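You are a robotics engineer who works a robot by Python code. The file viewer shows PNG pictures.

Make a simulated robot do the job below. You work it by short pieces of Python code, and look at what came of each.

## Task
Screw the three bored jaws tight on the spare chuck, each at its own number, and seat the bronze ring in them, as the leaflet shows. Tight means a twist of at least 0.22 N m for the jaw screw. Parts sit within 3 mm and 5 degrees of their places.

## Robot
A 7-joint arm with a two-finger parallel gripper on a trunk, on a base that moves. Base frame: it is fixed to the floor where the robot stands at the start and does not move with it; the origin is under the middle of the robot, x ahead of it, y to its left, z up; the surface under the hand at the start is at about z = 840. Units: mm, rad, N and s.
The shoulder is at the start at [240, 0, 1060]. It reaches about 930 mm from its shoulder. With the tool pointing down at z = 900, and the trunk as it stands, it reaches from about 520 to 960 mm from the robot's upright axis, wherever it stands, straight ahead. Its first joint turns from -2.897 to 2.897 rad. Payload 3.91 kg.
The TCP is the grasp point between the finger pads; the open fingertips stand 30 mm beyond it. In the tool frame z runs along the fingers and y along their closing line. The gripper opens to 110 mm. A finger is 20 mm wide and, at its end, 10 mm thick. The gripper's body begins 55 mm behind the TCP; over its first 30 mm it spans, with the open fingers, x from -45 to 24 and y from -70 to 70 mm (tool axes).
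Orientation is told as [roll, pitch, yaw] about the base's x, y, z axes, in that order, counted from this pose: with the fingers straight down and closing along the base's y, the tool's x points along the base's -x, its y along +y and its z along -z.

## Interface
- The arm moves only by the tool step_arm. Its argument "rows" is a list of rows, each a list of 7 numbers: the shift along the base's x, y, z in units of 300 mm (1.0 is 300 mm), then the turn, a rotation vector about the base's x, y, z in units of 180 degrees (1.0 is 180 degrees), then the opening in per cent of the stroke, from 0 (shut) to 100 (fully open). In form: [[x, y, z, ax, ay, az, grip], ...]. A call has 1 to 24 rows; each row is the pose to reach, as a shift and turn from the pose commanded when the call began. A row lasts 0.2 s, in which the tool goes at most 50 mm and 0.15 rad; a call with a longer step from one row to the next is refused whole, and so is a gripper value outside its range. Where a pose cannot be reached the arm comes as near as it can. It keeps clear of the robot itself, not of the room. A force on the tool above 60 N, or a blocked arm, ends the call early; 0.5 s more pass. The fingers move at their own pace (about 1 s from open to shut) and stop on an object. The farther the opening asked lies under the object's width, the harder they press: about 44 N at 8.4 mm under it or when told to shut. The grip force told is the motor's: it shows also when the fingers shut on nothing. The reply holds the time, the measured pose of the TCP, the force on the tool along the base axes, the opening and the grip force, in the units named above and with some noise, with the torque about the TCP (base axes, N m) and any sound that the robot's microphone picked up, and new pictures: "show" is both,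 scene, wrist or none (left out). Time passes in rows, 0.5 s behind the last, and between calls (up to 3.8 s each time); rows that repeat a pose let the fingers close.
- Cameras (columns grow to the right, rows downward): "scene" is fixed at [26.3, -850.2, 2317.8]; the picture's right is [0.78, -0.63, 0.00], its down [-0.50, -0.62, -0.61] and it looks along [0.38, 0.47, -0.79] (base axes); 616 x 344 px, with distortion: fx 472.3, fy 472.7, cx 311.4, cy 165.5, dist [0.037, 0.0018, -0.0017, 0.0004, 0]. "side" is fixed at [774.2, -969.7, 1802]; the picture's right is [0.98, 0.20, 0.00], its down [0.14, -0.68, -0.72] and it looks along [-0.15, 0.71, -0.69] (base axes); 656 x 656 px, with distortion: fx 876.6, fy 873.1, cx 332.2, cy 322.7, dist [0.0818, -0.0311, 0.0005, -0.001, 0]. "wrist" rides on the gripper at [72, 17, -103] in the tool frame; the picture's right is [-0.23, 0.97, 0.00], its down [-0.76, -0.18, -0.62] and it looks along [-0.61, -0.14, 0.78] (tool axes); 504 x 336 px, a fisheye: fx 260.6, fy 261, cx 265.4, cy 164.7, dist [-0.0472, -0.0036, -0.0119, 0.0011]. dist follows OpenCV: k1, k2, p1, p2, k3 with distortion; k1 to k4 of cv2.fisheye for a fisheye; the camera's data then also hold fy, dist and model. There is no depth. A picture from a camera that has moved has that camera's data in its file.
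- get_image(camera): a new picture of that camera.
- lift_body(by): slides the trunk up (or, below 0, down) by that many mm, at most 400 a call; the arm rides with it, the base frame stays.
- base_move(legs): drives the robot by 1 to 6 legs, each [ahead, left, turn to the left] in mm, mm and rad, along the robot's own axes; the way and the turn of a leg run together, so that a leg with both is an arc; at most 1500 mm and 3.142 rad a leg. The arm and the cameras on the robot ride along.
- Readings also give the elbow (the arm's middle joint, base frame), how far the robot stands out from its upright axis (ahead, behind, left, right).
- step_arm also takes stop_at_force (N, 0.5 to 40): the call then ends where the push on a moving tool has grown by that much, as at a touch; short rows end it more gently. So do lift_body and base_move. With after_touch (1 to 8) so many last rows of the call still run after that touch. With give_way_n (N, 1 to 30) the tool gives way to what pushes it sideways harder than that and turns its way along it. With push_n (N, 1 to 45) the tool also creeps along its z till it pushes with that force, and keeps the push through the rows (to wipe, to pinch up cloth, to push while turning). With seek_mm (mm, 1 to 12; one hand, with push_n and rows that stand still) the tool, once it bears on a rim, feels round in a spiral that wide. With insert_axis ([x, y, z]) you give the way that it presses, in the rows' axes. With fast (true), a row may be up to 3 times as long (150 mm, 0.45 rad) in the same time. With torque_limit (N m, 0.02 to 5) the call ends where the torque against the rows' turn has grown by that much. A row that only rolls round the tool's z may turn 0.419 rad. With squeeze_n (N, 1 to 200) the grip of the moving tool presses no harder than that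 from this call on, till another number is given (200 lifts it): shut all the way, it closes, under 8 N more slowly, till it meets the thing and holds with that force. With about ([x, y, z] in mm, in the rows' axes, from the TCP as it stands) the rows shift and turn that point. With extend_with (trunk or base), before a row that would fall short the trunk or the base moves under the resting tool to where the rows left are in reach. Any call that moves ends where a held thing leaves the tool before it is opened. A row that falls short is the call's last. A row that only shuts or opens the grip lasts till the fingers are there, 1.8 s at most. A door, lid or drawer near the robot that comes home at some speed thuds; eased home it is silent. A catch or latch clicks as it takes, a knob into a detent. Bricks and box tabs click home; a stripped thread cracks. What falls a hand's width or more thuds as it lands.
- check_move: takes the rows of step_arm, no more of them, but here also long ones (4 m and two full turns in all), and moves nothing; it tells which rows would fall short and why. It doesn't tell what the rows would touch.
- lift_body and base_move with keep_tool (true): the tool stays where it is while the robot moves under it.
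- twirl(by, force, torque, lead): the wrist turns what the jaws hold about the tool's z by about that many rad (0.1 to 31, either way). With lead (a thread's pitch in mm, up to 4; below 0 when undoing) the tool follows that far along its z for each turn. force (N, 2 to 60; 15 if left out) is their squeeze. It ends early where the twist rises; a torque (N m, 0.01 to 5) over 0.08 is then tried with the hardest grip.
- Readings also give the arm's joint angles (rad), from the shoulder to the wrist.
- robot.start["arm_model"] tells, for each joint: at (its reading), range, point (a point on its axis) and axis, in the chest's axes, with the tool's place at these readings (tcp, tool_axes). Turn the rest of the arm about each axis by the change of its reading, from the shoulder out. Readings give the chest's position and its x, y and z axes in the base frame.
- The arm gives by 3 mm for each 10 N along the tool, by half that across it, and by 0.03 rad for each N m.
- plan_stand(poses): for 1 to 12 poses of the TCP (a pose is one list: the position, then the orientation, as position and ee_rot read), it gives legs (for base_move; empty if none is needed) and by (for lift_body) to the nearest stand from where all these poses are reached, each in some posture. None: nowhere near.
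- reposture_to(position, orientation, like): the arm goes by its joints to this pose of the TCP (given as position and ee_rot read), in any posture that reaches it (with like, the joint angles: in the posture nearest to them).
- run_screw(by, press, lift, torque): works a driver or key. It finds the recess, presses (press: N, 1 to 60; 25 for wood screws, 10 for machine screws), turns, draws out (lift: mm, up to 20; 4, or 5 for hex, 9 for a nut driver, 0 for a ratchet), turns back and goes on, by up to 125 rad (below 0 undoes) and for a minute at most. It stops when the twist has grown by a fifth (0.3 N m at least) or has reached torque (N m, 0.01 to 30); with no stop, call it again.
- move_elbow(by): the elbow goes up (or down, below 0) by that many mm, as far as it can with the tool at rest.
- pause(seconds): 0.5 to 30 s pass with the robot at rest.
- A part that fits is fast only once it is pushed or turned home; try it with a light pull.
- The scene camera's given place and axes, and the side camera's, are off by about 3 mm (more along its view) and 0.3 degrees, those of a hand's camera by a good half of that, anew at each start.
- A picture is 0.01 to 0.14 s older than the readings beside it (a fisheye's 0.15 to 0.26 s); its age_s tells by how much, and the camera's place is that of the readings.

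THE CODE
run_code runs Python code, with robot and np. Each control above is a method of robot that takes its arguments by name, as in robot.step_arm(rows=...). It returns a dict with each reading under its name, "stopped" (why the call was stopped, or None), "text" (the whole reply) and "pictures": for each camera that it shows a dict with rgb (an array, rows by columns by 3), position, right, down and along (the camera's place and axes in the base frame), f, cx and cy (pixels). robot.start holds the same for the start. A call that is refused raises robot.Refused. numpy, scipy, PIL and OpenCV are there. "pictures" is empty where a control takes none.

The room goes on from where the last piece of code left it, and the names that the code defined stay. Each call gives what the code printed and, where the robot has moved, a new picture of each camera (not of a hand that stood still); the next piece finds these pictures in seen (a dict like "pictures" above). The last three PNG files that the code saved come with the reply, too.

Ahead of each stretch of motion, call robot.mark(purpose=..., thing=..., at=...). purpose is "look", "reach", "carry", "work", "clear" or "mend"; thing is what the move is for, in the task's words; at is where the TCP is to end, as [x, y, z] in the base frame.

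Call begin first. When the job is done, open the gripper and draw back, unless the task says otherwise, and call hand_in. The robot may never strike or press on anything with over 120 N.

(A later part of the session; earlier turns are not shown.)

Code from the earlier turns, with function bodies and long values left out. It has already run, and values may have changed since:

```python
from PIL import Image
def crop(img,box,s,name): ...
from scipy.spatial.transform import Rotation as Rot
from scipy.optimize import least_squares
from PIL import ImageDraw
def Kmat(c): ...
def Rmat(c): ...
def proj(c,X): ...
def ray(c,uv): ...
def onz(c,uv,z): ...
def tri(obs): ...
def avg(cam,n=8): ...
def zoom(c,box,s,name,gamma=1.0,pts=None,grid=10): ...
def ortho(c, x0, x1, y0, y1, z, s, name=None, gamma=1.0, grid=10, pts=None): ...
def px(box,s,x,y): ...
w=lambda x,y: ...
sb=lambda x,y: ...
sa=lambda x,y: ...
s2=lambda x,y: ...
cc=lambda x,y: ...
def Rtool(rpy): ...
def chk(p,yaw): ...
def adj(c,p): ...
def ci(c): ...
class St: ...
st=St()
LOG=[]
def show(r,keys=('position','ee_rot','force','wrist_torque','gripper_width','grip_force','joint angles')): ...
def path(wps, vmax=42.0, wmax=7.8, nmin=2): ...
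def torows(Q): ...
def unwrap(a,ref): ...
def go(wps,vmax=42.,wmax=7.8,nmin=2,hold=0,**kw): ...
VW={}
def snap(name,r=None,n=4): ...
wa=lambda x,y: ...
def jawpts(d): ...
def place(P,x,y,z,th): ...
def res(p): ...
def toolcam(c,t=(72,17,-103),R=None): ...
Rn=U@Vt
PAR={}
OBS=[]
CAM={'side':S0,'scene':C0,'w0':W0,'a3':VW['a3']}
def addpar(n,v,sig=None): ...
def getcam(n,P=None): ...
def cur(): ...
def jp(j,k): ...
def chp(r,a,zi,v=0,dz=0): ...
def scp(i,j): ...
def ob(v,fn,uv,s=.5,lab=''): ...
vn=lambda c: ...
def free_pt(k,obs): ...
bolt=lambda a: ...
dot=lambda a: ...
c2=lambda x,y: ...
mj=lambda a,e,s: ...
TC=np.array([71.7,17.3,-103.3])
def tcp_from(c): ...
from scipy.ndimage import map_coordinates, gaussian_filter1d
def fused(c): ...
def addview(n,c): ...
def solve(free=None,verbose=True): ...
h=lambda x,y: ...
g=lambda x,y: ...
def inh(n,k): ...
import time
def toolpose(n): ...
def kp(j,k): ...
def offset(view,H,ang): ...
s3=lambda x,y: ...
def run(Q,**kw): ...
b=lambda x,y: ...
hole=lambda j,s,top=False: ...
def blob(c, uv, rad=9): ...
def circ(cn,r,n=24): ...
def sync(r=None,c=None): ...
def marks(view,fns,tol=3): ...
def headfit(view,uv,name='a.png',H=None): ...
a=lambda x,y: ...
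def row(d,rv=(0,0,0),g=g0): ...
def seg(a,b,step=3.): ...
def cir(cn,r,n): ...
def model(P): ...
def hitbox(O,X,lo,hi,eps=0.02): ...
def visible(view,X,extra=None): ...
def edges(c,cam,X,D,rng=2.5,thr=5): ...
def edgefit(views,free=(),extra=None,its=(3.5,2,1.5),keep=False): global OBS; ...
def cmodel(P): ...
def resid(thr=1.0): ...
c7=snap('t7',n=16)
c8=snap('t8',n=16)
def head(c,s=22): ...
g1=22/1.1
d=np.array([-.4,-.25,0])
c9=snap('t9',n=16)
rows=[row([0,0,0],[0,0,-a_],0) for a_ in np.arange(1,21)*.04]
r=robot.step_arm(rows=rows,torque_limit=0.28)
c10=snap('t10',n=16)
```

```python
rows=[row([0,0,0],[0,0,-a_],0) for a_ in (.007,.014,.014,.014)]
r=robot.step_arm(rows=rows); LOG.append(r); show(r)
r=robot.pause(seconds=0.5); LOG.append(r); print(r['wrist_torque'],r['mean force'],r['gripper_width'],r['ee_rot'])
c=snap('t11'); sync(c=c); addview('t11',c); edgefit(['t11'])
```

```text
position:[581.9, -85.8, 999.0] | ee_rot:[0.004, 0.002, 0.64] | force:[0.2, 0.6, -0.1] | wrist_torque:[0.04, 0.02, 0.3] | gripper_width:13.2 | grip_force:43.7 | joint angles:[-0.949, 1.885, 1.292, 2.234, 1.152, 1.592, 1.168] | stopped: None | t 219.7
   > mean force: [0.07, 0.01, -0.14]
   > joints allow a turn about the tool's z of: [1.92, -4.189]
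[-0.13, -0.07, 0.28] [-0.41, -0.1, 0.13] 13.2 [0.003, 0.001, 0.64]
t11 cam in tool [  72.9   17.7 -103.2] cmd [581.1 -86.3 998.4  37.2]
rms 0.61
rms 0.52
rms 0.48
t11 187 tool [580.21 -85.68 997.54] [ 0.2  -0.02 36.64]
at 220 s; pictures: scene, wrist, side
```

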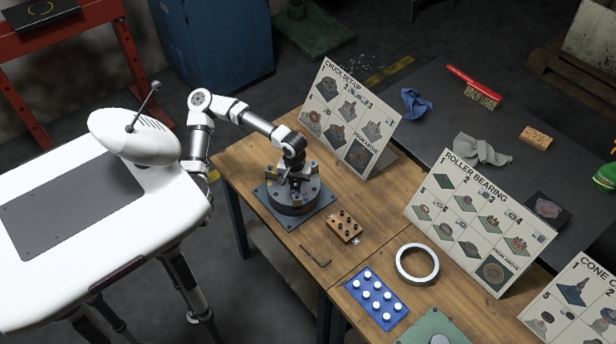

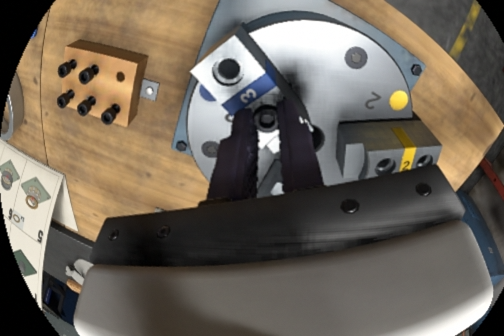

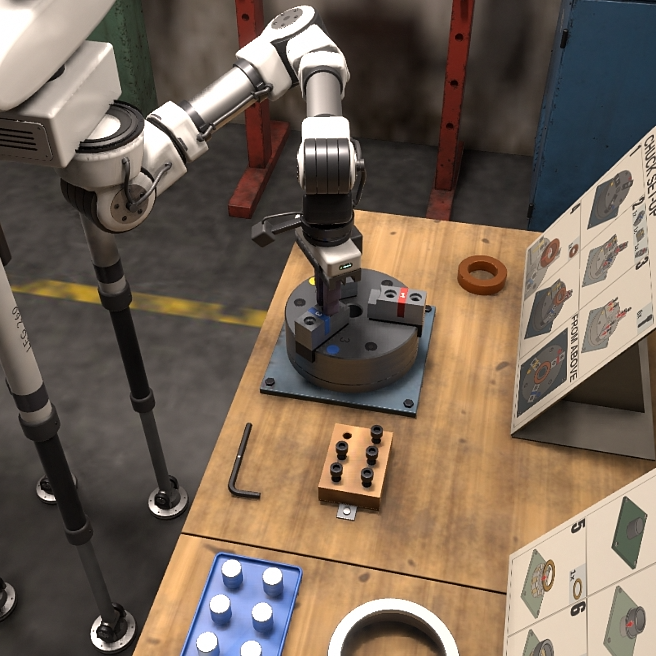

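```python
def fitcirc(c,cam,X0,r,rngs=(4,2.5,1.5),sel=None,n=48,freer=True):
    X0=np.array(X0,float); 
    for rng in rngs:
        X,D=cir(X0,r,n); e,good=edges(c,cam,X,D,rng,thr=2)
        if sel is not None: good&=sel(X)
        def res(q):
            Y,_=cir([q[0],q[1],X0[2]],q[2],n); d=((proj(cam,Y)-e[:,:2])*e[:,2:]).sum(1)[good]
            return np.r_[d/.4,(q[2]-r)/(.3 if freer else .02)]
        o=least_squares(res,[X0[0],X0[1],r],loss='cauchy'); X0[:2]=o.x[:2]
    return X0,o.x[2],np.median(np.abs(o.fun))*.4,e[good,:2]
def findhead(view,ij):
    cam=getcam(view); X0=scp(*ij)(cur())[0]
    X,rr,err,pts=fitcirc(CAM[view],cam,X0,7.8)
    return X,rr,err,pts
for ij in[(-1,1),(-1,0),(-1,-1),(1,0)]:
    X,rr,err,pts=findhead('as1',ij); print(ij,X.round(2),round(rr,2),round(err,2),scp(*ij)(cur())[0].round(2))
tc=getcam('tool')
for v in('gs1','hs1','is1'):
    X,rr,err,pts=fitcirc(VW[v],tc,[0,0,24],7.7,rngs=(2.5,1.5),sel=lambda X:np.abs(X[:,1])<5.5,freer=False); print(v,X.round(2),rr,err)
HOLE={k:chp(r_,a_,4)(cur())[0] for k,(r_,a_) in {'3i':(55.1,240),'3o':(91.1,240),'1i':(55.1,0),'1o':(91.1,0),'2i':(55.1,120),'2o':(91.1,120)}.items()}
print(HOLE)
st.p=np.array([580.2,-85.7,997.5]); st.yaw=36.2; st.g=0
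def chk(wps):
    Q=np.array(wps,float); print(robot.check_move(rows=torows(Q))['text'])
chk([(580,-86,1010,36,22),(638,-263,935,130,22),(638,-263,913,130,22),(638,-263,980,130,22),(562,-117,1048,210,22),(562,-117,999,210,22),(562,-117,999,100,22),(562,-117,999,-30,22)])
```

```text
(-1, 1) [ 638.24 -226.14  889.25] 8.18 0.18 [ 637.8  -226.97  889.25]
(-1, 0) [ 638.44 -262.84  889.25] 8.13 0.18 [ 637.9  -262.97  889.25]
(-1, -1) [ 638.48 -299.08  889.25] 8.16 0.1 [ 637.99 -298.96  889.25]
(1, 0) [ 678.9  -262.63  889.25] 8.2 0.16 [ 677.91 -262.86  889.25]
gs1 [-0.87  0.01 24.  ] 7.716064189259007 0.2621712744757589
hs1 [-0.96  0.71 24.  ] 7.7060122311570085 0.3632680697734146
is1 [-0.83 -0.03 24.  ] 7.999399524984065 0.17047457782181163
{'3i': array([580.12096128, -85.64014257, 926.68638699]), '3o': array([ 562.09069451, -116.79956298,  926.68638699]), '1i': array([662.81726028, -38.00242504, 926.68638699]), '1o': array([698.81724331, -38.0373839 , 926.68638699]), '2i': array([580.21363722,   9.79581193, 926.68638699]), '2o': array([562.24392097,  40.99019119, 926.68638699])}
every row is in reach
at 220 s; pictures: scene, wrist, side
```

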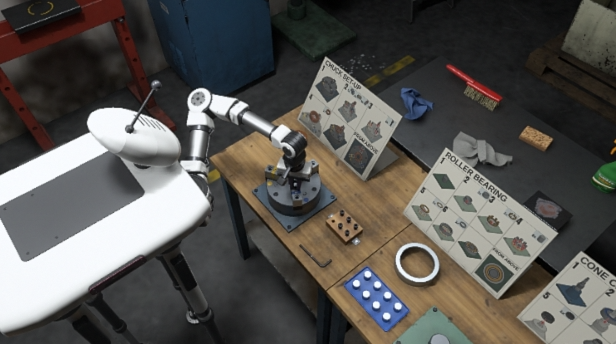

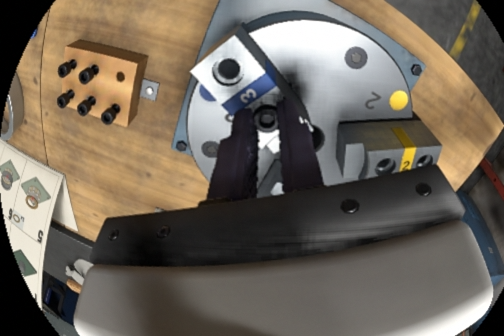

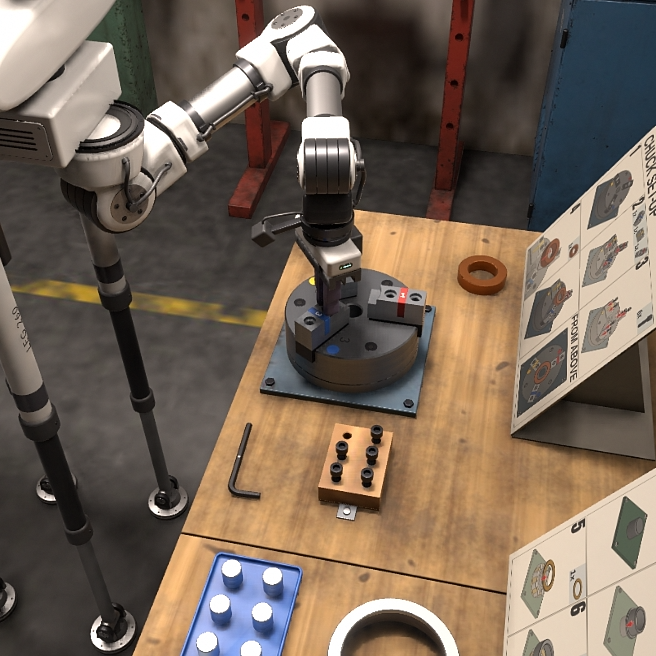

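```python
def brief(r): print('   pos',r['position'],'rot',r['ee_rot'],'F',r.get('mean force',r['force']),'T',r['wrist_torque'],'w',r['gripper_width'],'q7',r['joint angles'][6],'t',r['clock'],r['stopped'] or '')
def fetch(n,ij,hk,ypick,yins):
    S=scp(*ij)(cur())[0]; H=HOLE[hk]
    robot.mark(purpose='clear',thing='jaw screw',at=[float(st.p[0]),float(st.p[1]),1015])
    x,y=st.p[:2]; y0=st.yaw
    Q0=[[x,y,st.p[2]+.3,y0,23]]
    run(Q0)
    robot.mark(purpose='reach',thing='jaw screw',at=[float(S[0]),float(S[1]),913])
    m=lambda f:np.array([x,y])+(S[:2]-[x,y])*f
    r=go([(x,y,1012,y0+(ypick-y0)*.04,23),(*m(.3),1026,y0+(ypick-y0)*.35,24),(*m(.85),1000,y0+(ypick-y0)*.8,25),(*S[:2],935,ypick,25)],vmax=38,wmax=8.3)
    v='as%d'%n; c=snap(v); addview(v,c)
    X,rr,err,pts=findhead(v,ij); p,Rt=toolpose(v)
    aim=p+Rt@[0,0,(p[2]-913)]; d=(X+Rt@[.4,0,0]-p)[:2]
    print('head',X.round(2),round(rr,2),round(err,2),'tool',p.round(2),'corr',d.round(2))
    zoom(c,(200,50,340,170),6,'b.png',0.6,pts=pts)
    assert np.linalg.norm(d)<3.5 and 7.4<rr<8.7 and err<.5
    x,y=st.p[:2]+d
    Q=path([(x,y,913.0,ypick,23)],vmax=14); r=run(np.r_[Q,[[x,y,913.0,ypick,0]]])
    assert 12<r['gripper_width']<18
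    robot.mark(purpose='carry',thing='jaw screw',at=[float(H[0]),float(H[1]),999])
    m=lambda f:np.array([x,y])+(H[:2]-[x,y])*f; w_=lambda f:ypick+(yins-ypick)*f
    r=go([(x,y,945,ypick,0),(*m(.06),1005,w_(.2),0),(*m(.5),1060,w_(.6),0),(*m(.85),1062,w_(.88),0),(*H[:2],1048,yins,0)],vmax=36,wmax=8.3)
    return hover(n,hk)
def hover(n,hk):
    H=HOLE[hk]; v='hs%d'%n; c=snap(v); addview(v,c); new=edgefit([v],extra=([-9,-9,22],[9,9,75]))
    p,Rt=toolpose(v); tc=getcam('tool')
    X,rr,err,pts=fitcirc(c,tc,[-.5,0,24],7.8,rngs=(2.5,1.5),sel=lambda X:np.abs(X[:,1])<5.5,freer=False)
    print('head in hand',X.round(2),round(err,2)); d=(H-(p+Rt@[0,0,45]))[:2]; print('corr',d.round(2),'dz true-cmd',(p[2]-st.p[2]).round(2))
    P2=np.r_[proj(tc,circ([0,0,24],7.7)),proj(tc,circ([0,0,71],4.3)),proj(getcam(v),circ([H[0],H[1],959],6.2))]
    zoom(c,(225,55,305,145),10,'a.png',0.5,pts=P2)
    return d,p[2]-st.p[2]
d,dz=fetch(2,(-1,0),'3o',130,210)
```

```text
position:[581.9, -85.9, 999.0] | ee_rot:[0.004, 0.0, 0.632] | force:[0.6, -0.2, 0.3] | wrist_torque:[-0.04, 0.01, 0.0] | gripper_width:25.4 | grip_force:0.1 | joint angles:[-0.948, 1.883, 1.29, 2.234, 1.154, 1.593, 1.176] | stopped: None | t 221.0
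   > joints allow a turn about the tool's z of: [1.92, -4.189]
position:[639.0, -263.1, 936.3] | ee_rot:[0.002, -0.007, 2.272] | force:[-0.7, -0.6, 0.1] | wrist_torque:[-0.02, 0.03, -0.05] | gripper_width:27.3 | grip_force:0.2 | joint angles:[-0.368, 1.887, 1.6, 1.868, 1.271, 1.456, -0.607] | stopped: None | t 224.2
   > joints allow a turn about the tool's z of: [3.665, -2.443]
as2 cam in tool [  70.8   18.2 -102.2] cmd [ 637.9 -263.   935.   130. ]
head [ 638.2  -264.22  889.25] 7.74 0.2 tool [ 638.37 -263.08  935.59] corr [ 0.09 -1.44]
position:[639.0, -264.3, 913.7] | ee_rot:[0.003, -0.007, 2.271] | force:[-0.5, -1.0, -0.1] | wrist_torque:[0.03, -0.02, -0.01] | gripper_width:14.7 | grip_force:44.0 | joint angles:[-0.358, 1.861, 1.639, 1.876, 1.307, 1.424, -0.616] | stopped: None | t 225.9
   > joints allow a turn about the tool's z of: [3.665, -2.443]
position:[561.6, -116.3, 1049.0] | ee_rot:[0.003, 0.0, -2.615] | force:[0.7, -0.3, -1.0] | wrist_torque:[0.01, 0.01, -0.03] | gripper_width:14.7 | grip_force:43.6 | joint angles:[-0.866, 1.923, 1.164, 2.192, 1.051, 1.669, -1.951] | stopped: None | t 229.0
   > joints allow a turn about the tool's z of: [5.061, -1.047]
hs2 cam in tool [  73.3   17.7 -103.7] cmd [ 562.1 -116.8 1048.   210. ]
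rms 1.58
rms 0.61
rms 0.55
hs2 235 tool [ 563.74 -117.   1048.93] [   0.29   -0.14 -149.95]
head in hand [ 2.16  0.95 24.  ] 0.07
corr [-1.66  0.45] dz true-cmd 0.93
at 229 s; pictures: scene, wrist, side, b.png, a.png
```

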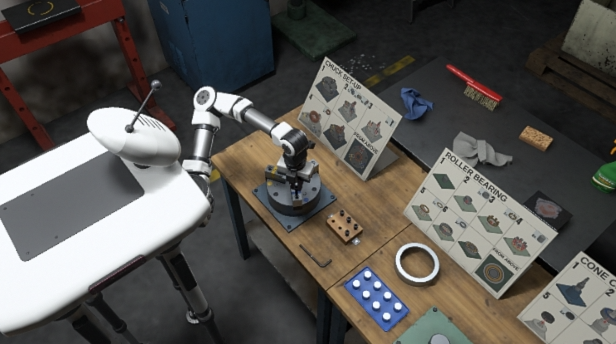

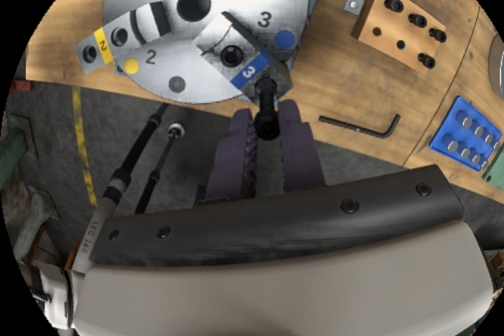

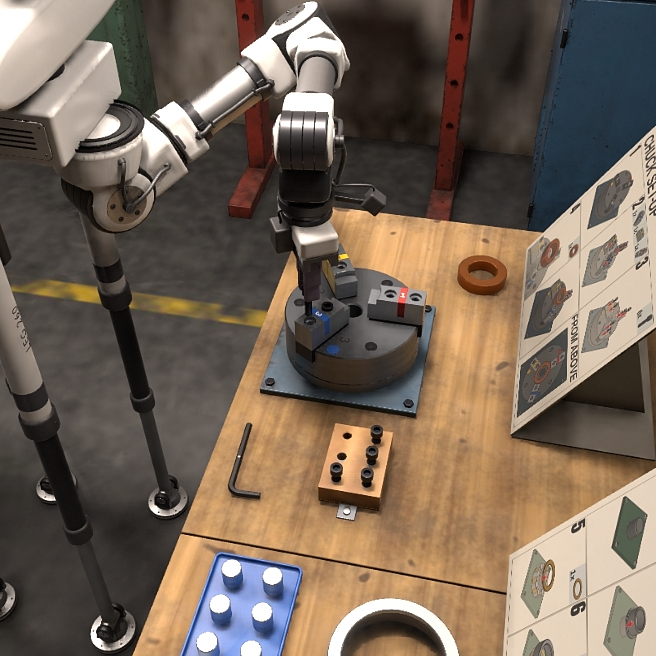

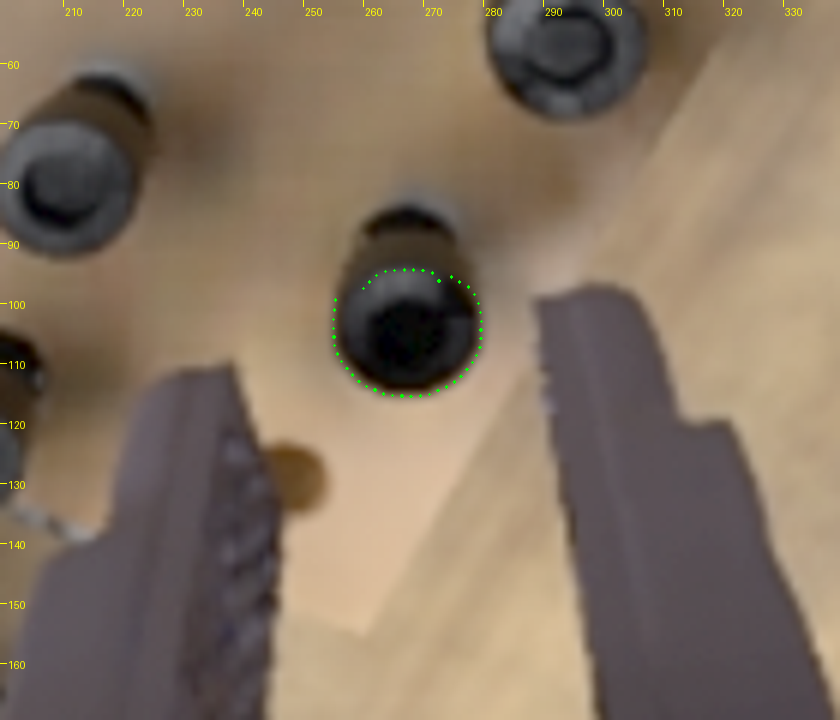

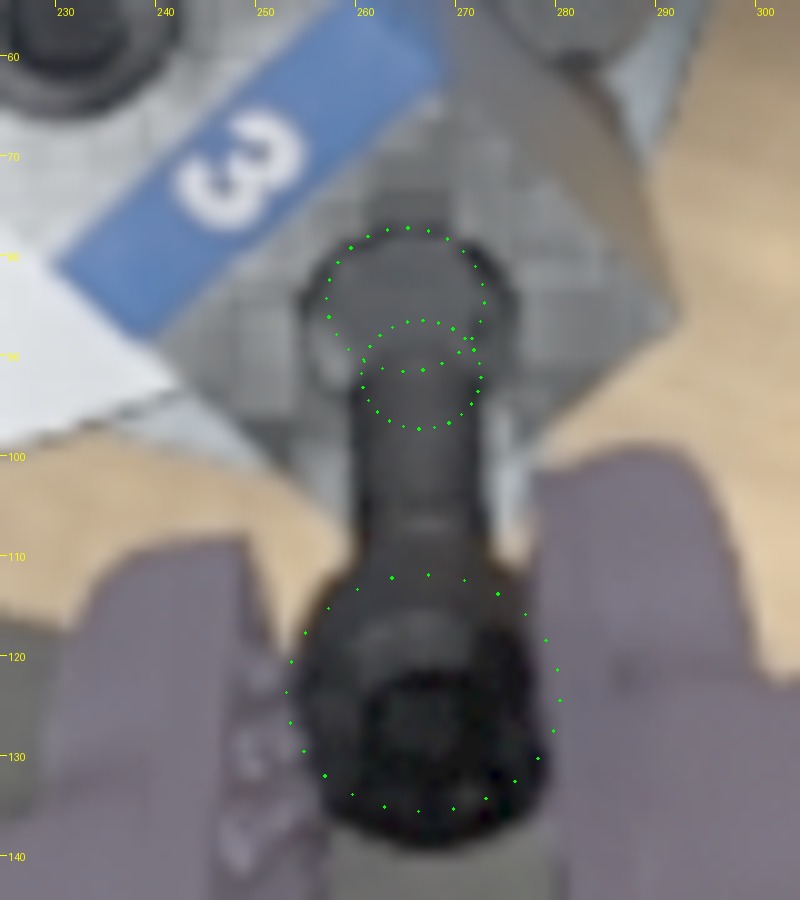

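```python
c=snap('hs2b',n=16)
def strip(c,s=12,box=(245,72,290,147)):
    im=Image.fromarray(c['rgb']).crop(box); im=im.resize((im.width*s,im.height*s),Image.BICUBIC); A=np.array(im).astype(float)
    A=np.clip(255*(A/130)**.6,0,255).astype(np.uint8); im=Image.fromarray(A); d=ImageDraw.Draw(im)
    for v in range(75,box[3],5): y=(v-box[1]+.5)*s; d.line([0,y,20,y],fill=(255,255,0)); d.text((22,y-4),str(v),fill=(255,0,0))
    return np.array(im)
Image.fromarray(np.concatenate([strip(VW['hs1']),strip(VW['is1']),strip(c)],1)).save('a.png')
S4=avg('side',16); p,Rt=toolpose('hs2')
zoom(S4,(285,270,340,335),14,'b.png',0.55,pts=proj(getcam('side'),[p+Rt@[0,0,z] for z in (24,30,34,66,70,74)]),grid=5)
```

```text
hs2b cam in tool [  73.3   17.7 -103.7] cmd [ 562.1 -116.8 1048.   210. ]
at 229 s; pictures: a.png, b.png
```

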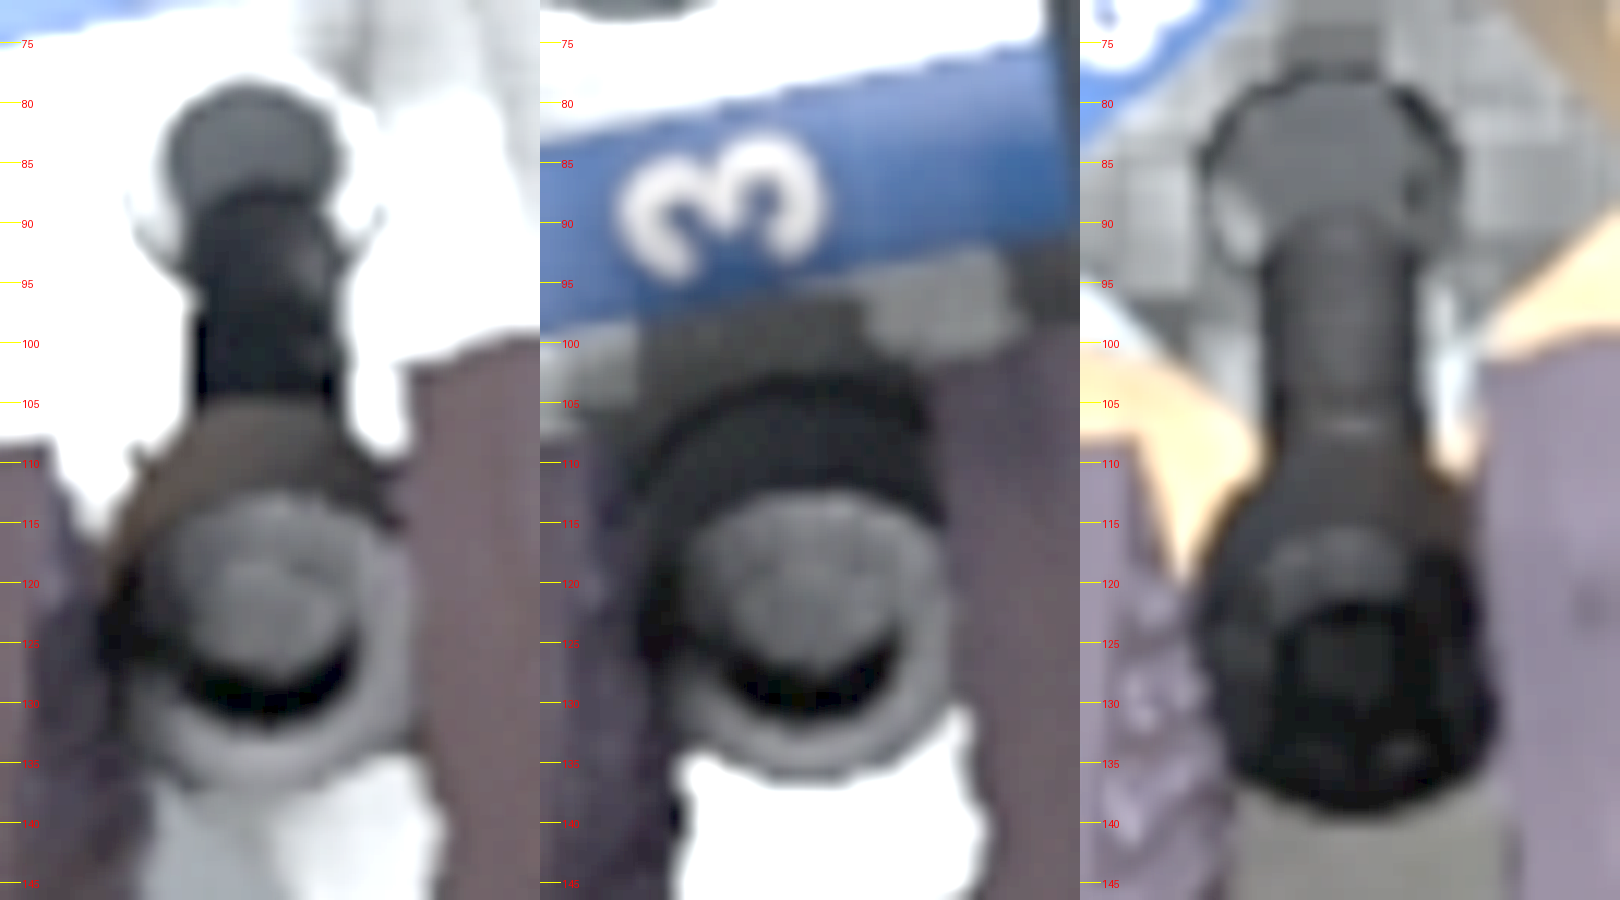

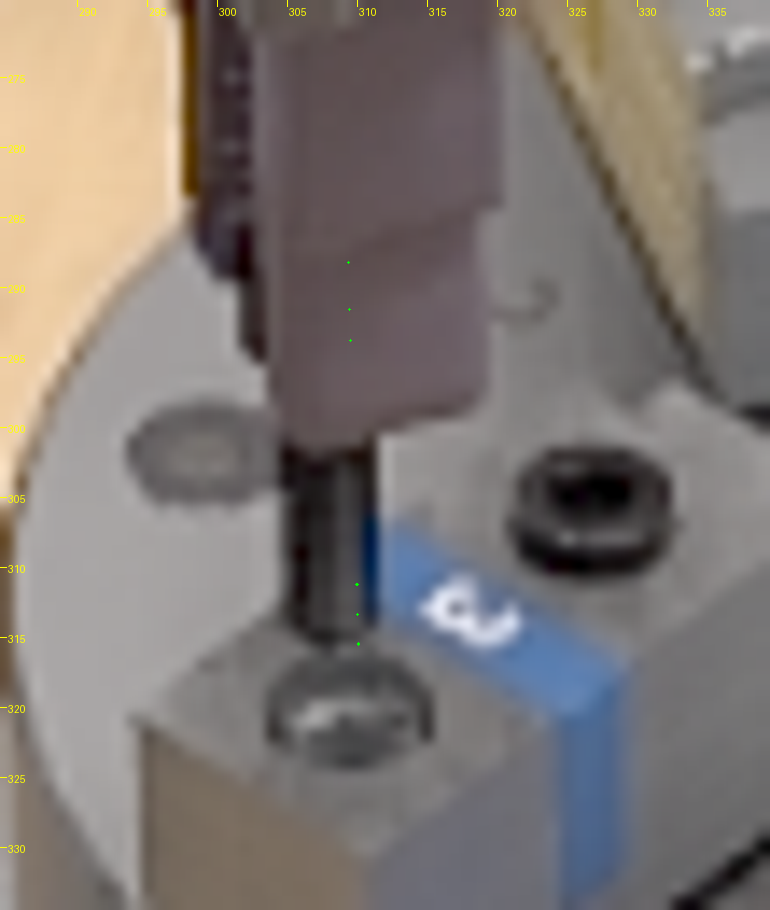

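```python
from scipy.sparse import lil_matrix
def fused(c):
    p,e=tcp_from(c); pp=(p+c['tcp']+c['cmd'][:3]+np.array([.3,0,.3]))/3; ee=(e+c['rpy'])/2
    y=np.degrees(e[2]); ee[2]=np.radians((y+unwrap(np.degrees(c['rpy'][2]),y)+unwrap(c['cmd'][3],y))/3)
    Rt=Rtool(ee); d=dict(c); d['position']=pp+Rt@TC; d['right'],d['down'],d['along']=Rn@Rt.T; d['ptool']=pp; d['Rt']=Rt
    return d
for v in('t7','t8','t9'): addview(v,VW[v])
EV=['hs1','is1','t1','t2','t3','t4','t5','t7','t8','t9','t11','hs2']
new=edgefit(EV,extra=([-11,-9,20],[9,9,75]),its=(2.5,1.5))
for v in [k for k in PAR if k.startswith('v_')]: PAR[v][2]=np.array([.7]*3+[.002]*3)
PAR['he'][2]=np.array([1.7,1.7,2.8]+[.003]*3); PAR['fin'][2]=np.array([5,5,1.])
OBS_pts=list(OBS)
# contact: fingertips on jaw top in view t5
def contact(P):
    c=getcam('t5',P); tc=getcam('tool',P); Rt=Rmat(c).T@Rmat(tc); p=c['position']-Rt@tc['position']
    return p[2]-30.05-P['ch'][4]-P['jd'][1]
def solve2(obs,keys,extra):
    idx=np.cumsum([0]+[len(PAR[k][0]) for k in keys])
    def unpack(x):
        P=cur(); P.update({k:x[idx[i]:idx[i+1]] for i,k in enumerate(keys)}); return P
    def res(x):
        P=unpack(x); cs={}; r=[]
        for vn,fn,uv,s,lab in obs:
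            if vn not in cs: cs[vn]=getcam(vn,P)
            e=proj(cs[vn],fn(P))-uv[...,:2]
            if uv.shape[-1]==4: e=(e*uv[:,2:]).sum(1)
            r.append((e/s).ravel())
        for k in keys:
            if PAR[k][2] is not None: r.append((P[k]-PAR[k][1])/PAR[k][2])
        r.append(extra(P)); return np.concatenate(r)
    o=least_squares(res,np.concatenate([PAR[k][0] for k in keys]),loss='soft_l1',f_scale=2,x_scale='jac',max_nfev=5)
    P=unpack(o.x); sd=np.sqrt(np.diag(np.linalg.pinv(o.jac.T@o.jac)))
    for i,k in enumerate(keys):
        PAR[k][0]=P[k]
        if not k.startswith(('v_','pt_')): print(k,np.round(P[k],4 if k in('he','side','scene') else 2),'+-',sd[idx[i]:idx[i+1]].round(2))
    return o
import copy; PAR_bak=copy.deepcopy(PAR)
t=time.time()
o=solve2(OBS_pts+[(v,f,uv,1.2,l) for v,f,uv,s,l in new],list(PAR),lambda P:np.array([contact(P)/.2]))
print(time.time()-t,contact(cur()),o.fun.std())
for v in ['a3','h3','s3','a1','h1','s1','a2','h2','s2','as1']+EV: print(v,(toolpose(v)[0]-CAM[v]['ptool']).round(1),toolpose(v)[0].round(1),CAM[v]['cmd'].round(1))
```

```text
rms 0.62
rms 0.47
hs1 236 tool [ 579.12  -86.06 1048.67] [ 0.24  0.27 60.03]
is1 177 tool [580.71 -85.41 998.91] [ 0.27  0.35 60.1 ]
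t1 179 tool [579.03 -86.64 997.23] [-0.09  0.11 34.87]
t2 184 tool [579.64 -84.7  998.33] [ -0.8   -0.08 -32.15]
t3 186 tool [580.12 -85.42 997.48] [ -0.19   0.35 -32.14]
t4 173 tool [579.83 -86.18 999.74] [ 0.25  0.16 48.72]
t5 170 tool [580.83 -85.63 997.26] [ 0.19  0.11 48.74]
t7 199 tool [579.9  -85.37 997.38] [  0.07  -0.06 -37.09]
t8 206 tool [579.98 -84.54 997.51] [ -0.25   0.32 -67.43]
t9 186 tool [580.12 -85.86 997.38] [ 0.27 -0.06 37.66]
t11 187 tool [580.21 -85.68 997.55] [ 0.19 -0.02 36.64]
hs2 234 tool [ 563.76 -117.01 1048.94] [   0.29   -0.14 -149.95]
he [-1.2755  0.7271  0.4527  0.0029 -0.0009  0.001 ] +- [0.2  0.59 0.8  0.   0.   0.  ]
side [ 4.3234  1.1337 -0.5548 -0.0006  0.0046  0.0003] +- [2.02 1.81 1.64 0.   0.   0.  ]
scene [ 0.266  -0.183   0.7811  0.0003 -0.0033  0.0047] +- [2.81 2.79 3.26 0.   0.   0.  ]
tab [836.45] +- [1.1]
jd [32.41 38.1  32.1  48.37 34.85  9.98  5.09] +- [0.07 0.23 0.09 0.1  0.15 0.18 0.04]
J3 [ 788.08 -301.53  154.02] +- [0.48 0.51 0.23]
J1 [803.11 -53.42  85.26] +- [0.38 0.49 0.21]
J2 [679.18 261.4  119.12] +- [0.55 0.7  0.23]
ch [607.72 -37.95  -0.06 922.52 926.69] +- [0.21 0.21 0.09 0.99 1.  ]
scr [ 657.9  -262.91    0.15  889.25   20.01   36.  ] +- [0.37 0.36 0.2  1.05 0.05 0.05]
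fin [ 9.28 33.5  30.01] +- [0.27 0.29 0.86]
cd [80.01 86.73 22.62] +- [0.08 0.11 0.05]
md [ 27.35 104.82  16.1 ] +- [0.18 0.23 0.11]
H3g [ 0.62 -0.03 41.49 -0.08  0.08  0.11] +- [0.35 0.19 1.1  0.25 0.24 0.22]
H3 [ 0.15 -0.14 42.63 -0.12  0.23  0.34] +- [0.41 0.2  1.13 0.43 0.25 0.26]
K3 [ 571.23 -101.35  239.76] +- [0.21 0.21 0.14]
H1 [ -0.65  -0.02  41.39   0.71 180.07   0.01] +- [0.37 0.2  1.06 0.46 0.19 0.23]
K1 [680.94 -37.97   0.14] +- [0.26 0.26 0.25]
H2 [  0.18   0.05  41.56   0.25 180.03  -0.07] +- [0.38 0.19 1.05 0.43 0.19 0.24]
hd [18.1   6.38] +- [0.13 0.56]
K2 [571.58  25.7  119.74] +- [0.26 0.26 0.25]
cr [98.24  8.86  8.89  8.4  14.  ] +- [0.12 0.06 0.07 1.   1.  ]
16.670443296432495 2.4184212514889296 0.5305293464779842
a3 [-0.1 -0.1 -0.2] [ 787.  -300.9  935.3] [ 786.  -301.   935.   -26.6]
h3 [-0.1 -0.1 -0.4] [ 573.6 -100.8  992.4] [572.8 -99.9 992.   60. ]
s3 [ 0.2 -0.1  0.4] [ 571.2 -100.   968.4] [570.6 -99.8 966.   60. ]
a1 [-1.8  0.8  3.3] [802.3 -52.9 937.9] [803.  -53.4 935.   85.7]
h1 [ 0.  -0.2 -0.2] [681.1 -37.  992. ] [680.5 -37.4 992.    0. ]
s1 [0.2 0.  0.2] [680.7 -38.2 968.7] [679.3 -38.1 966.   -0.1]
a2 [ 0.7  0.1 -0.2] [682.2 262.2 935.4] [681.  262.  935.  118.7]
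h2 [0.4 0.5 0. ] [571.9  25.4 992.6] [571.3  25.3 992.  119.9]
s2 [-0.2  0.2  0. ] [571.1  25.9 968.8] [570.3  25.6 968.2 120. ]
as1 [-0.2 -0.6 -0.3] [ 637.4 -227.5  935. ] [ 637.2 -227.2  935.    60. ]
hs1 [-0.1 -0.4 -0.8] [ 579.1  -86.1 1048.7] [ 579.3  -85.  1048.    60. ]
is1 [-0.1 -0.5 -0.5] [580.7 -85.4 998.9] [580.7 -84.2 999.   60. ]
t1 [-1.2 -0.5 -0.3] [579.  -86.6 997.2] [579.9 -86.1 997.2  34.9]
t2 [-0.9 -0.2 -0.9] [579.6 -84.7 998.3] [580.3 -84.5 998.9 -32.1]
t3 [-1.   0.4 -1.2] [580.1 -85.4 997.5] [580.8 -85.8 998.4 -32. ]
t4 [-1.4  0.6 -0.6] [579.8 -86.2 999.7] [ 580.9  -86.7 1000.    48.8]
t5 [-1.  -0.2 -0.6] [580.8 -85.6 997.3] [581.6 -85.4 997.6  48.8]
t7 [-1.2  1.1 -0.5] [579.9 -85.4 997.4] [580.9 -86.4 997.6 -37.1]
t8 [-0.   0.4 -0.2] [580.  -84.5 997.5] [579.8 -84.9 997.4 -67.5]
t9 [-1.2  0.4 -0.9] [580.1 -85.9 997.4] [581.1 -86.2 998.   37.7]
t11 [-1.2  0.3 -1.4] [580.2 -85.7 997.5] [581.1 -86.  998.7  36.7]
hs2 [ 1.3 -0.6 -0. ] [ 563.8 -117.  1048.9] [ 562.1 -116.8 1048.   210. ]
at 229 s; pictures: none, as the robot has not moved
```

```python
def solve2(obs,keys,extra,its=4):
    idx=np.cumsum([0]+[len(PAR[k][0]) for k in keys])
    def unpack(x):
        P=cur(); P.update({k:x[idx[i]:idx[i+1]] for i,k in enumerate(keys)}); return P
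    def res(x):
        P=unpack(x); cs={}; r=[]
        for vn,fn,uv,s,lab in obs:
            if vn not in cs: cs[vn]=getcam(vn,P)
            e=proj(cs[vn],fn(P))-uv[...,:2]
            if uv.shape[-1]==4: e=(e*uv[:,2:]).sum(1)
            r.append((e/s).ravel())
        n=sum(map(len,r))
        for k in keys:
            if PAR[k][2] is not None: r.append((P[k]-PAR[k][1])/PAR[k][2])
        r.append(extra(P)); return np.concatenate(r),n
    x=np.concatenate([PAR[k][0] for k in keys]).astype(float); r0,n=res(x)
    J=np.array([(res(x+1e-5*np.eye(len(x))[i])[0]-r0)/1e-5 for i in range(len(x))]).T
    for it in range(8):
        r0,n=res(x); w_=np.ones(len(r0)); w_[:n]=1/np.sqrt(1+(r0[:n]/1.5)**2)
        A=J*w_[:,None]; H=A.T@A; dx=-np.linalg.solve(H+1e-6*np.eye(len(x)),A.T@(r0*w_)); x=x+dx
    print('cost',(r0**2).sum(),len(r0),np.abs(dx).max())
    P=unpack(x); sd=np.sqrt(np.diag(np.linalg.pinv(H)))
    for i,k in enumerate(keys):
        PAR[k][0]=P[k]
        if not k.startswith(('v_','pt_')): print(k,np.round(P[k],4 if k in('he','side','scene') else 2),'+-',sd[idx[i]:idx[i+1]].round(2))
ALL=OBS_pts+[(v,f,uv,1.2,l) for v,f,uv,s,l in new]
solve2(ALL,list(PAR),lambda P:np.array([0.])); print('free contact',contact(cur()))
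solve2(ALL,list(PAR),lambda P:np.array([contact(P)/.2])); print(contact(cur()))
for v in ['a3','h3','s3','a1','h1','s1','a2','h2','s2','as1']+EV: print(v,(toolpose(v)[0]-CAM[v]['ptool']).round(1),toolpose(v)[0].round(1),CAM[v]['cmd'].round(1))
```

```text
cost 563.1717972359174 3102 0.0026950082603687158
he [-1.2701  0.6059  0.0393  0.0032 -0.0006  0.0004] +- [0.19 0.61 0.82 0.   0.   0.  ]
side [ 3.5379 -0.0664 -0.7262  0.      0.0038 -0.001 ] +- [1.79 1.78 1.6  0.   0.   0.  ]
scene [ 0.3488 -0.2489  1.0561  0.0002 -0.0035  0.0033] +- [2.78 2.79 3.26 0.   0.   0.  ]
tab [836.36] +- [1.12]
jd [32.34 38.59 32.1  48.22 34.63 10.18  5.03] +- [0.07 0.23 0.08 0.1  0.14 0.18 0.04]
J3 [ 787.95 -301.55  153.99] +- [0.45 0.49 0.23]
J1 [803.21 -53.54  85.2 ] +- [0.35 0.44 0.21]
J2 [679.81 261.24 119.08] +- [0.5  0.68 0.23]
ch [607.95 -38.1   -0.09 923.01 927.37] +- [0.2  0.2  0.08 1.01 1.02]
scr [ 657.78 -263.02    0.09  889.82   20.01   36.  ] +- [0.35 0.35 0.2  1.08 0.05 0.05]
fin [ 9.32 33.64 30.25] +- [0.27 0.29 0.88]
cd [79.99 86.75 22.58] +- [0.08 0.11 0.05]
md [ 27.34 104.86  16.07] +- [0.18 0.23 0.11]
H3g [ 0.87 -0.02 41.68 -0.14  0.11  0.13] +- [0.34 0.19 1.13 0.24 0.24 0.22]
H3 [ 0.3   0.01 42.71 -0.41  0.26  0.23] +- [0.4  0.19 1.16 0.42 0.24 0.24]
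K3 [ 571.33 -101.41  239.92] +- [0.2  0.19 0.13]
H1 [ -0.18   0.01  41.41   0.66 180.03   0.05] +- [0.36 0.19 1.09 0.45 0.19 0.23]
K1 [680.76 -38.25   0.14] +- [0.24 0.25 0.24]
H2 [  0.65   0.08  41.56   0.25 180.06  -0.02] +- [0.37 0.19 1.08 0.44 0.2  0.24]
hd [18.05  6.39] +- [0.13 0.54]
K2 [571.62  25.2  119.81] +- [0.25 0.25 0.25]
cr [98.26  8.89  8.88  8.4  14.  ] +- [0.12 0.06 0.07 1.   1.  ]
free contact 1.627385419911782
cost 565.4275323991424 3102 7.644200051237341e-05
he [-1.2802  1.4328 -1.1247  0.0032 -0.0005  0.0003] +- [0.19 0.3  0.34 0.   0.   0.  ]
side [ 3.4594 -0.7869 -1.4447 -0.0002  0.0038 -0.0011] +- [1.79 1.71 1.53 0.   0.   0.  ]
scene [ 0.3614 -0.3439  0.5417 -0.0003 -0.0035  0.0033] +- [2.78 2.79 3.24 0.   0.   0.  ]
tab [837.84] +- [0.6]
jd [32.34 38.59 32.09 48.22 34.63 10.19  5.03] +- [0.07 0.23 0.08 0.1  0.14 0.17 0.04]
J3 [ 787.86 -301.56  153.98] +- [0.45 0.49 0.23]
J1 [803.14 -53.59  85.2 ] +- [0.34 0.44 0.21]
J2 [679.79 261.21 119.08] +- [0.5  0.68 0.23]
ch [607.92 -38.13  -0.1  924.47 928.83] +- [0.2  0.2  0.08 0.38 0.41]
scr [ 657.73 -263.02    0.09  891.28   20.01   36.  ] +- [0.35 0.35 0.2  0.53 0.05 0.05]
fin [ 9.33 33.72 29.21] +- [0.27 0.28 0.58]
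cd [79.98 86.73 22.58] +- [0.08 0.11 0.05]
md [ 27.34 104.84  16.07] +- [0.18 0.23 0.11]
H3g [ 0.95 -0.01 40.24 -0.14  0.11  0.14] +- [0.34 0.19 0.65 0.24 0.24 0.22]
H3 [ 0.37  0.01 41.28 -0.42  0.26  0.23] +- [0.39 0.2  0.7  0.42 0.24 0.24]
K3 [ 571.29 -101.43  239.92] +- [0.19 0.19 0.13]
H1 [ -0.1    0.02  39.97   0.66 180.04   0.06] +- [0.35 0.19 0.58 0.45 0.19 0.23]
K1 [680.72 -38.28   0.14] +- [0.24 0.24 0.24]
H2 [  0.72   0.09  40.12   0.25 180.06  -0.02] +- [0.37 0.19 0.56 0.44 0.2  0.24]
hd [18.05  6.39] +- [0.13 0.54]
K2 [571.59  25.16 119.8 ] +- [0.24 0.24 0.25]
cr [98.24  8.89  8.88  8.4  14.  ] +- [0.12 0.06 0.07 1.   1.  ]
0.05960985417875264
a3 [ 0.  -0.3 -0.3] [ 787.1 -301.1  935.2] [ 786.  -301.   935.   -26.6]
h3 [ 0.2  0.  -0.2] [ 573.9 -100.6  992.5] [572.8 -99.9 992.   60. ]
s3 [0.5 0.  0.6] [571.5 -99.9 968.7] [570.6 -99.8 966.   60. ]
a1 [-1.6  1.2  2.9] [802.6 -52.5 937.5] [803.  -53.4 935.   85.7]
h1 [ 0.5 -0.5  0. ] [681.6 -37.3 992.3] [680.5 -37.4 992.    0. ]
s1 [ 0.7 -0.2  0.5] [681.2 -38.5 969. ] [679.3 -38.1 966.   -0.1]
a2 [ 1.   0.4 -0.4] [682.6 262.5 935.2] [681.  262.  935.  118.7]
h2 [0.5 0.7 0.2] [572.   25.6 992.8] [571.3  25.3 992.  119.9]
s2 [-0.2  0.4  0.2] [571.2  26.1 969. ] [570.3  25.6 968.2 120. ]
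as1 [-0.1 -0.5 -0.1] [ 637.5 -227.3  935.2] [ 637.2 -227.2  935.    60. ]
hs1 [ 0.3 -0.2 -0.5] [ 579.5  -85.9 1049. ] [ 579.3  -85.  1048.    60. ]
is1 [ 0.4 -0.3 -0. ] [581.1 -85.2 999.4] [580.7 -84.2 999.   60. ]
t1 [-0.6 -0.5  0.1] [579.6 -86.6 997.7] [579.9 -86.1 997.2  34.9]
t2 [-0.4 -0.7 -0.4] [580.2 -85.2 998.8] [580.3 -84.5 998.9 -32.1]
t3 [-0.5 -0.2 -0.8] [580.6 -86.  997.9] [580.8 -85.8 998.4 -32. ]
t4 [-0.8  0.7 -0.2] [ 580.4  -86.  1000.1] [ 580.9  -86.7 1000.    48.8]
t5 [-0.5 -0.  -0.4] [581.4 -85.4 997.5] [581.6 -85.4 997.6  48.8]
t7 [-0.8  0.5 -0.1] [580.4 -86.  997.8] [580.9 -86.4 997.6 -37.1]
t8 [ 0.1 -0.3  0.1] [580.1 -85.2 997.8] [579.8 -84.9 997.4 -67.5]
t9 [-0.6  0.4 -0.5] [580.7 -85.8 997.8] [581.1 -86.2 998.   37.7]
t11 [-0.6  0.4 -0.9] [580.8 -85.6 998. ] [581.1 -86.  998.7  36.7]
hs2 [ 0.7 -0.8  0.2] [ 563.2 -117.2 1049.2] [ 562.1 -116.8 1048.   210. ]
at 229 s; pictures: none, as the robot has not moved
```

```python
OBS=OBS_pts
for v in [k for k in PAR if k.startswith('v_')]: pass
def addview(n,c):
    CAM[n]=fused(c); addpar('v_'+n,np.zeros(6),[.8]*3+[.002]*3)
HOLE={k:chp(r_,a_,4)(cur())[0] for k,(r_,a_) in {'3i':(55.1,240),'3o':(91.1,240),'1i':(55.1,0),'1o':(91.1,0),'2i':(55.1,120),'2o':(91.1,120)}.items()}
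def ease(total,vmax):
    L=abs(total)/vmax; n=int(np.ceil(L))
    while True:
        v=np.array([min(1,(i+1)/2,(n-i)/2) for i in range(n)])
        if v.sum()>=L-1e-9: return np.cumsum(v)/v.sum()
        n+=1
def turn(deg,dz,limit,vmax=23.5,about=None):
    f=ease(deg,vmax); rows=[[0.,0.,float(dz*a/300),0.,0.,float(-deg*a/180),0.] for a in f]
    kw={} if about is None else dict(about=[float(a) for a in about])
    r=robot.step_arm(rows=rows,torque_limit=limit,**kw); LOG.append(r)
    y0=st.yaw
    if r['stopped']:
        st.yaw=unwrap(np.degrees(r['ee_rot'][2]),y0-deg/2)
    else: st.yaw=y0-deg
    a=(y0-st.yaw)/deg; st.p=st.p+[0,0,dz*a]; st.g=0
    if about is not None: st.p=st.p+np.array(about)-Rot.from_euler('z',st.yaw-y0,degrees=True).apply(about)
    brief(r); return r
def regrip(deg,tgt,gopen=20):
    d=np.array(tgt)-st.p; f=ease(deg,23.5)
    rows=[[0.,0.,0.,0.,0.,0.,float(gopen)],[*map(float,d/300),0.,0.,float(4/180),float(gopen)]]
    rows+=[[*map(float,d/300),0.,0.,float((4+(deg-4)*a)/180),float(gopen)] for a in f]
    rows+=[rows[-1][:6]+[0.]]
    r=robot.step_arm(rows=rows); LOG.append(r); st.p=np.array(tgt,float); st.yaw+=deg; st.g=0; brief(r); return r
def insert(dxy,zt):
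    x,y=st.p[:2]+dxy; yw=st.yaw
    r=run([[x-dxy[0]*.3,y-dxy[1]*.3,1043,yw,0],[x,y,1038,yw,0]]+[[x,y,z,yw,0] for z in list(np.arange(1033,1007,-5))+[1004,1001.5,999.5,zt]],stop_at_force=6)
    return r
zc=996.7
r=insert(np.array([.3,.3]),zc+1.3)
if not r['stopped']:
    robot.mark(purpose='work',thing='jaw screw',at=[561.5,-116.8,997])
    ab=-1.1*np.array([-np.cos(np.radians(st.yaw)),-np.sin(np.radians(st.yaw)),0])
    try: r=turn(240,-.9,.3,about=ab)
    except robot.Refused as e:
        print('refused',e)
c=snap('u1'); addview('u1',c); edgefit(['u1'])
zoom(c,(215,75,315,175),9,'a.png',0.6,grid=10); print(st.p,st.yaw)
```

```text
position:[563.7, -116.0, 1001.8] | ee_rot:[0.004, 0.0, -2.615] | force:[1.6, 0.2, 3.9] | wrist_torque:[0.01, -0.01, 0.03] | gripper_width:14.7 | grip_force:43.9 | joint angles:[-0.867, 1.878, 1.272, 2.258, 1.148, 1.592, -1.969] | stopped: None | t 231.5
   > joints allow a turn about the tool's z of: [5.061, -1.047]
   pos [561.8, -115.9, 999.2] rot [0.002, 0.0, -0.525] F [0.9, 0.7, 6.2] T [-0.01, 0.01, -0.01] w 14.7 q7 2.169 t 234.3 
u1 cam in tool [  73.    16.7 -103.4] cmd [ 560.5 -116.5  997.1  -30. ]
rms 2.36
rms 1.67
rms 1.37
u1 69 tool [ 560.5  -116.26  999.01] [ -0.03   0.11 -29.63]
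[ 560.48543862 -116.49956298  997.1       ] -30.0
at 234 s; pictures: scene, wrist, side, a.png
```

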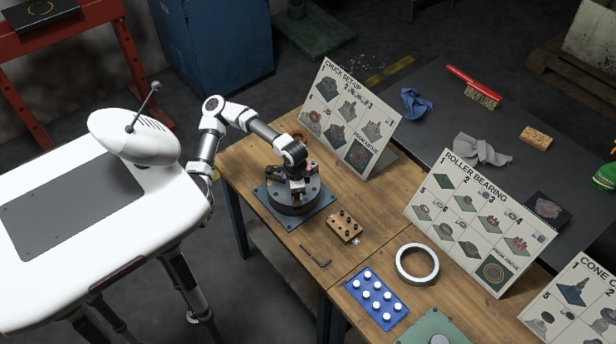

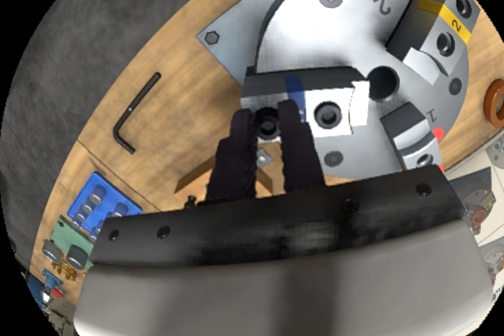

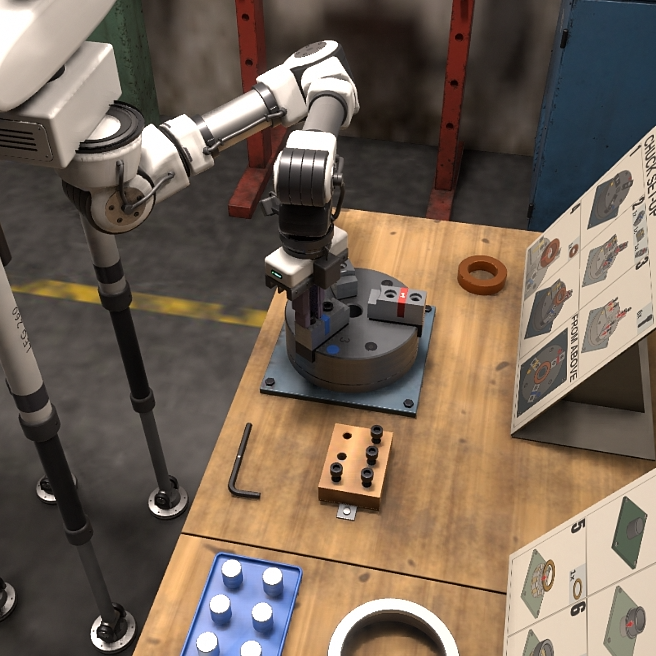

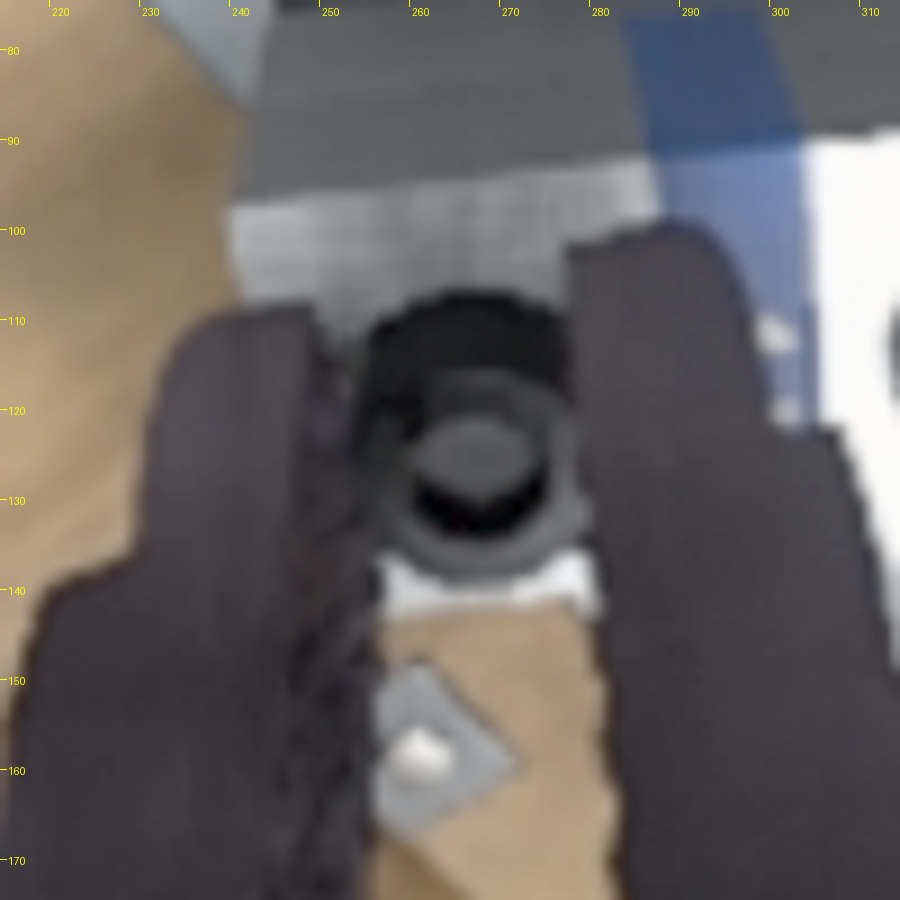

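```python
import io,contextlib
def headz(v,hk):
    c=CAM[v]; cam=getcam(v); H=HOLE[hk]; p,Rt=toolpose(v); ztop=PAR['ch'][0][4]+PAR['jd'][0][1]
    far=-Rt[:,0]; img=c['rgb'].astype(float).mean(2); zs=np.arange(1,14,.05); pr=0
    for a_ in np.radians([-25,-15,-5,5,15,25]):
        dd=Rot.from_euler('z',a_).apply(far); X=np.c_[np.full(len(zs),H[0]+8*dd[0]),np.full(len(zs),H[1]+8*dd[1]),ztop+zs]
        uv=proj(cam,X); pr=pr+map_coordinates(img,[uv[:,1],uv[:,0]],order=1)
    g=gaussian_filter1d(pr,8,order=1); return zs[g.argmax()]
def look(v,hk):
    with contextlib.redirect_stdout(io.StringIO()):
        c=snap(v,n=3); addview(v,c); edgefit([v],extra=([-10,-9,18],[10,9,40]),its=(3,1.5))
    p,Rt=toolpose(v); print('  ',v,'true-cmd',(p-st.p).round(2),'off hole',(p-HOLE[hk])[:2].round(2),'z',p[2].round(2),'head proud',headz(v,hk).round(1)); return p
for v in('is1','t1','t3','t5','t11'): print(v,headz(v,'3i'))
cx,cy=561.4,-116.8
for k in range(2):
    regrip(240,[cx,cy,zc+1.45]); look('u%d'%(k+2),'3o')
    r=turn(240,-1.0,.3)
    if r['stopped']: break
zoom(VW['u3'],(215,75,315,175),9,'a.png',0.6,grid=10)
```

```text
is1 11.85000000000001
t1 8.050000000000006
t3 4.800000000000003
t5 4.250000000000003
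t11 4.200000000000003
   pos [562.8, -116.9, 999.5] rot [0.008, -0.001, -2.616] F [0.8, -0.9, -0.5] T [-0.03, -0.02, 0.0] w 14.7 q7 -1.962 t 238.6 
   u2 true-cmd [0.97 0.18 0.99] off hole [0.13 0.32] z 999.14 head proud 11.4
   pos [562.6, -116.9, 999.0] rot [0.003, 0.003, -0.525] F [0.6, 0.4, -0.3] T [-0.01, 0.03, 0.0] w 14.8 q7 2.168 t 241.6 
   pos [562.8, -117.8, 999.6] rot [0.006, 0.001, -2.616] F [1.6, -0.6, 0.9] T [0.02, 0.02, -0.03] w 14.8 q7 -1.96 t 245.9 
   u3 true-cmd [ 0.75 -0.1   1.18] off hole [-0.09  0.04] z 999.33 head proud 12.3
   pos [563.1, -114.9, 998.2] rot [0.001, -0.005, -0.528] F [1.6, -2.1, 1.3] T [-0.04, 0.02, -0.02] w 14.8 q7 2.168 t 248.7
at 249 s; pictures: scene, wrist, side, a.png
```

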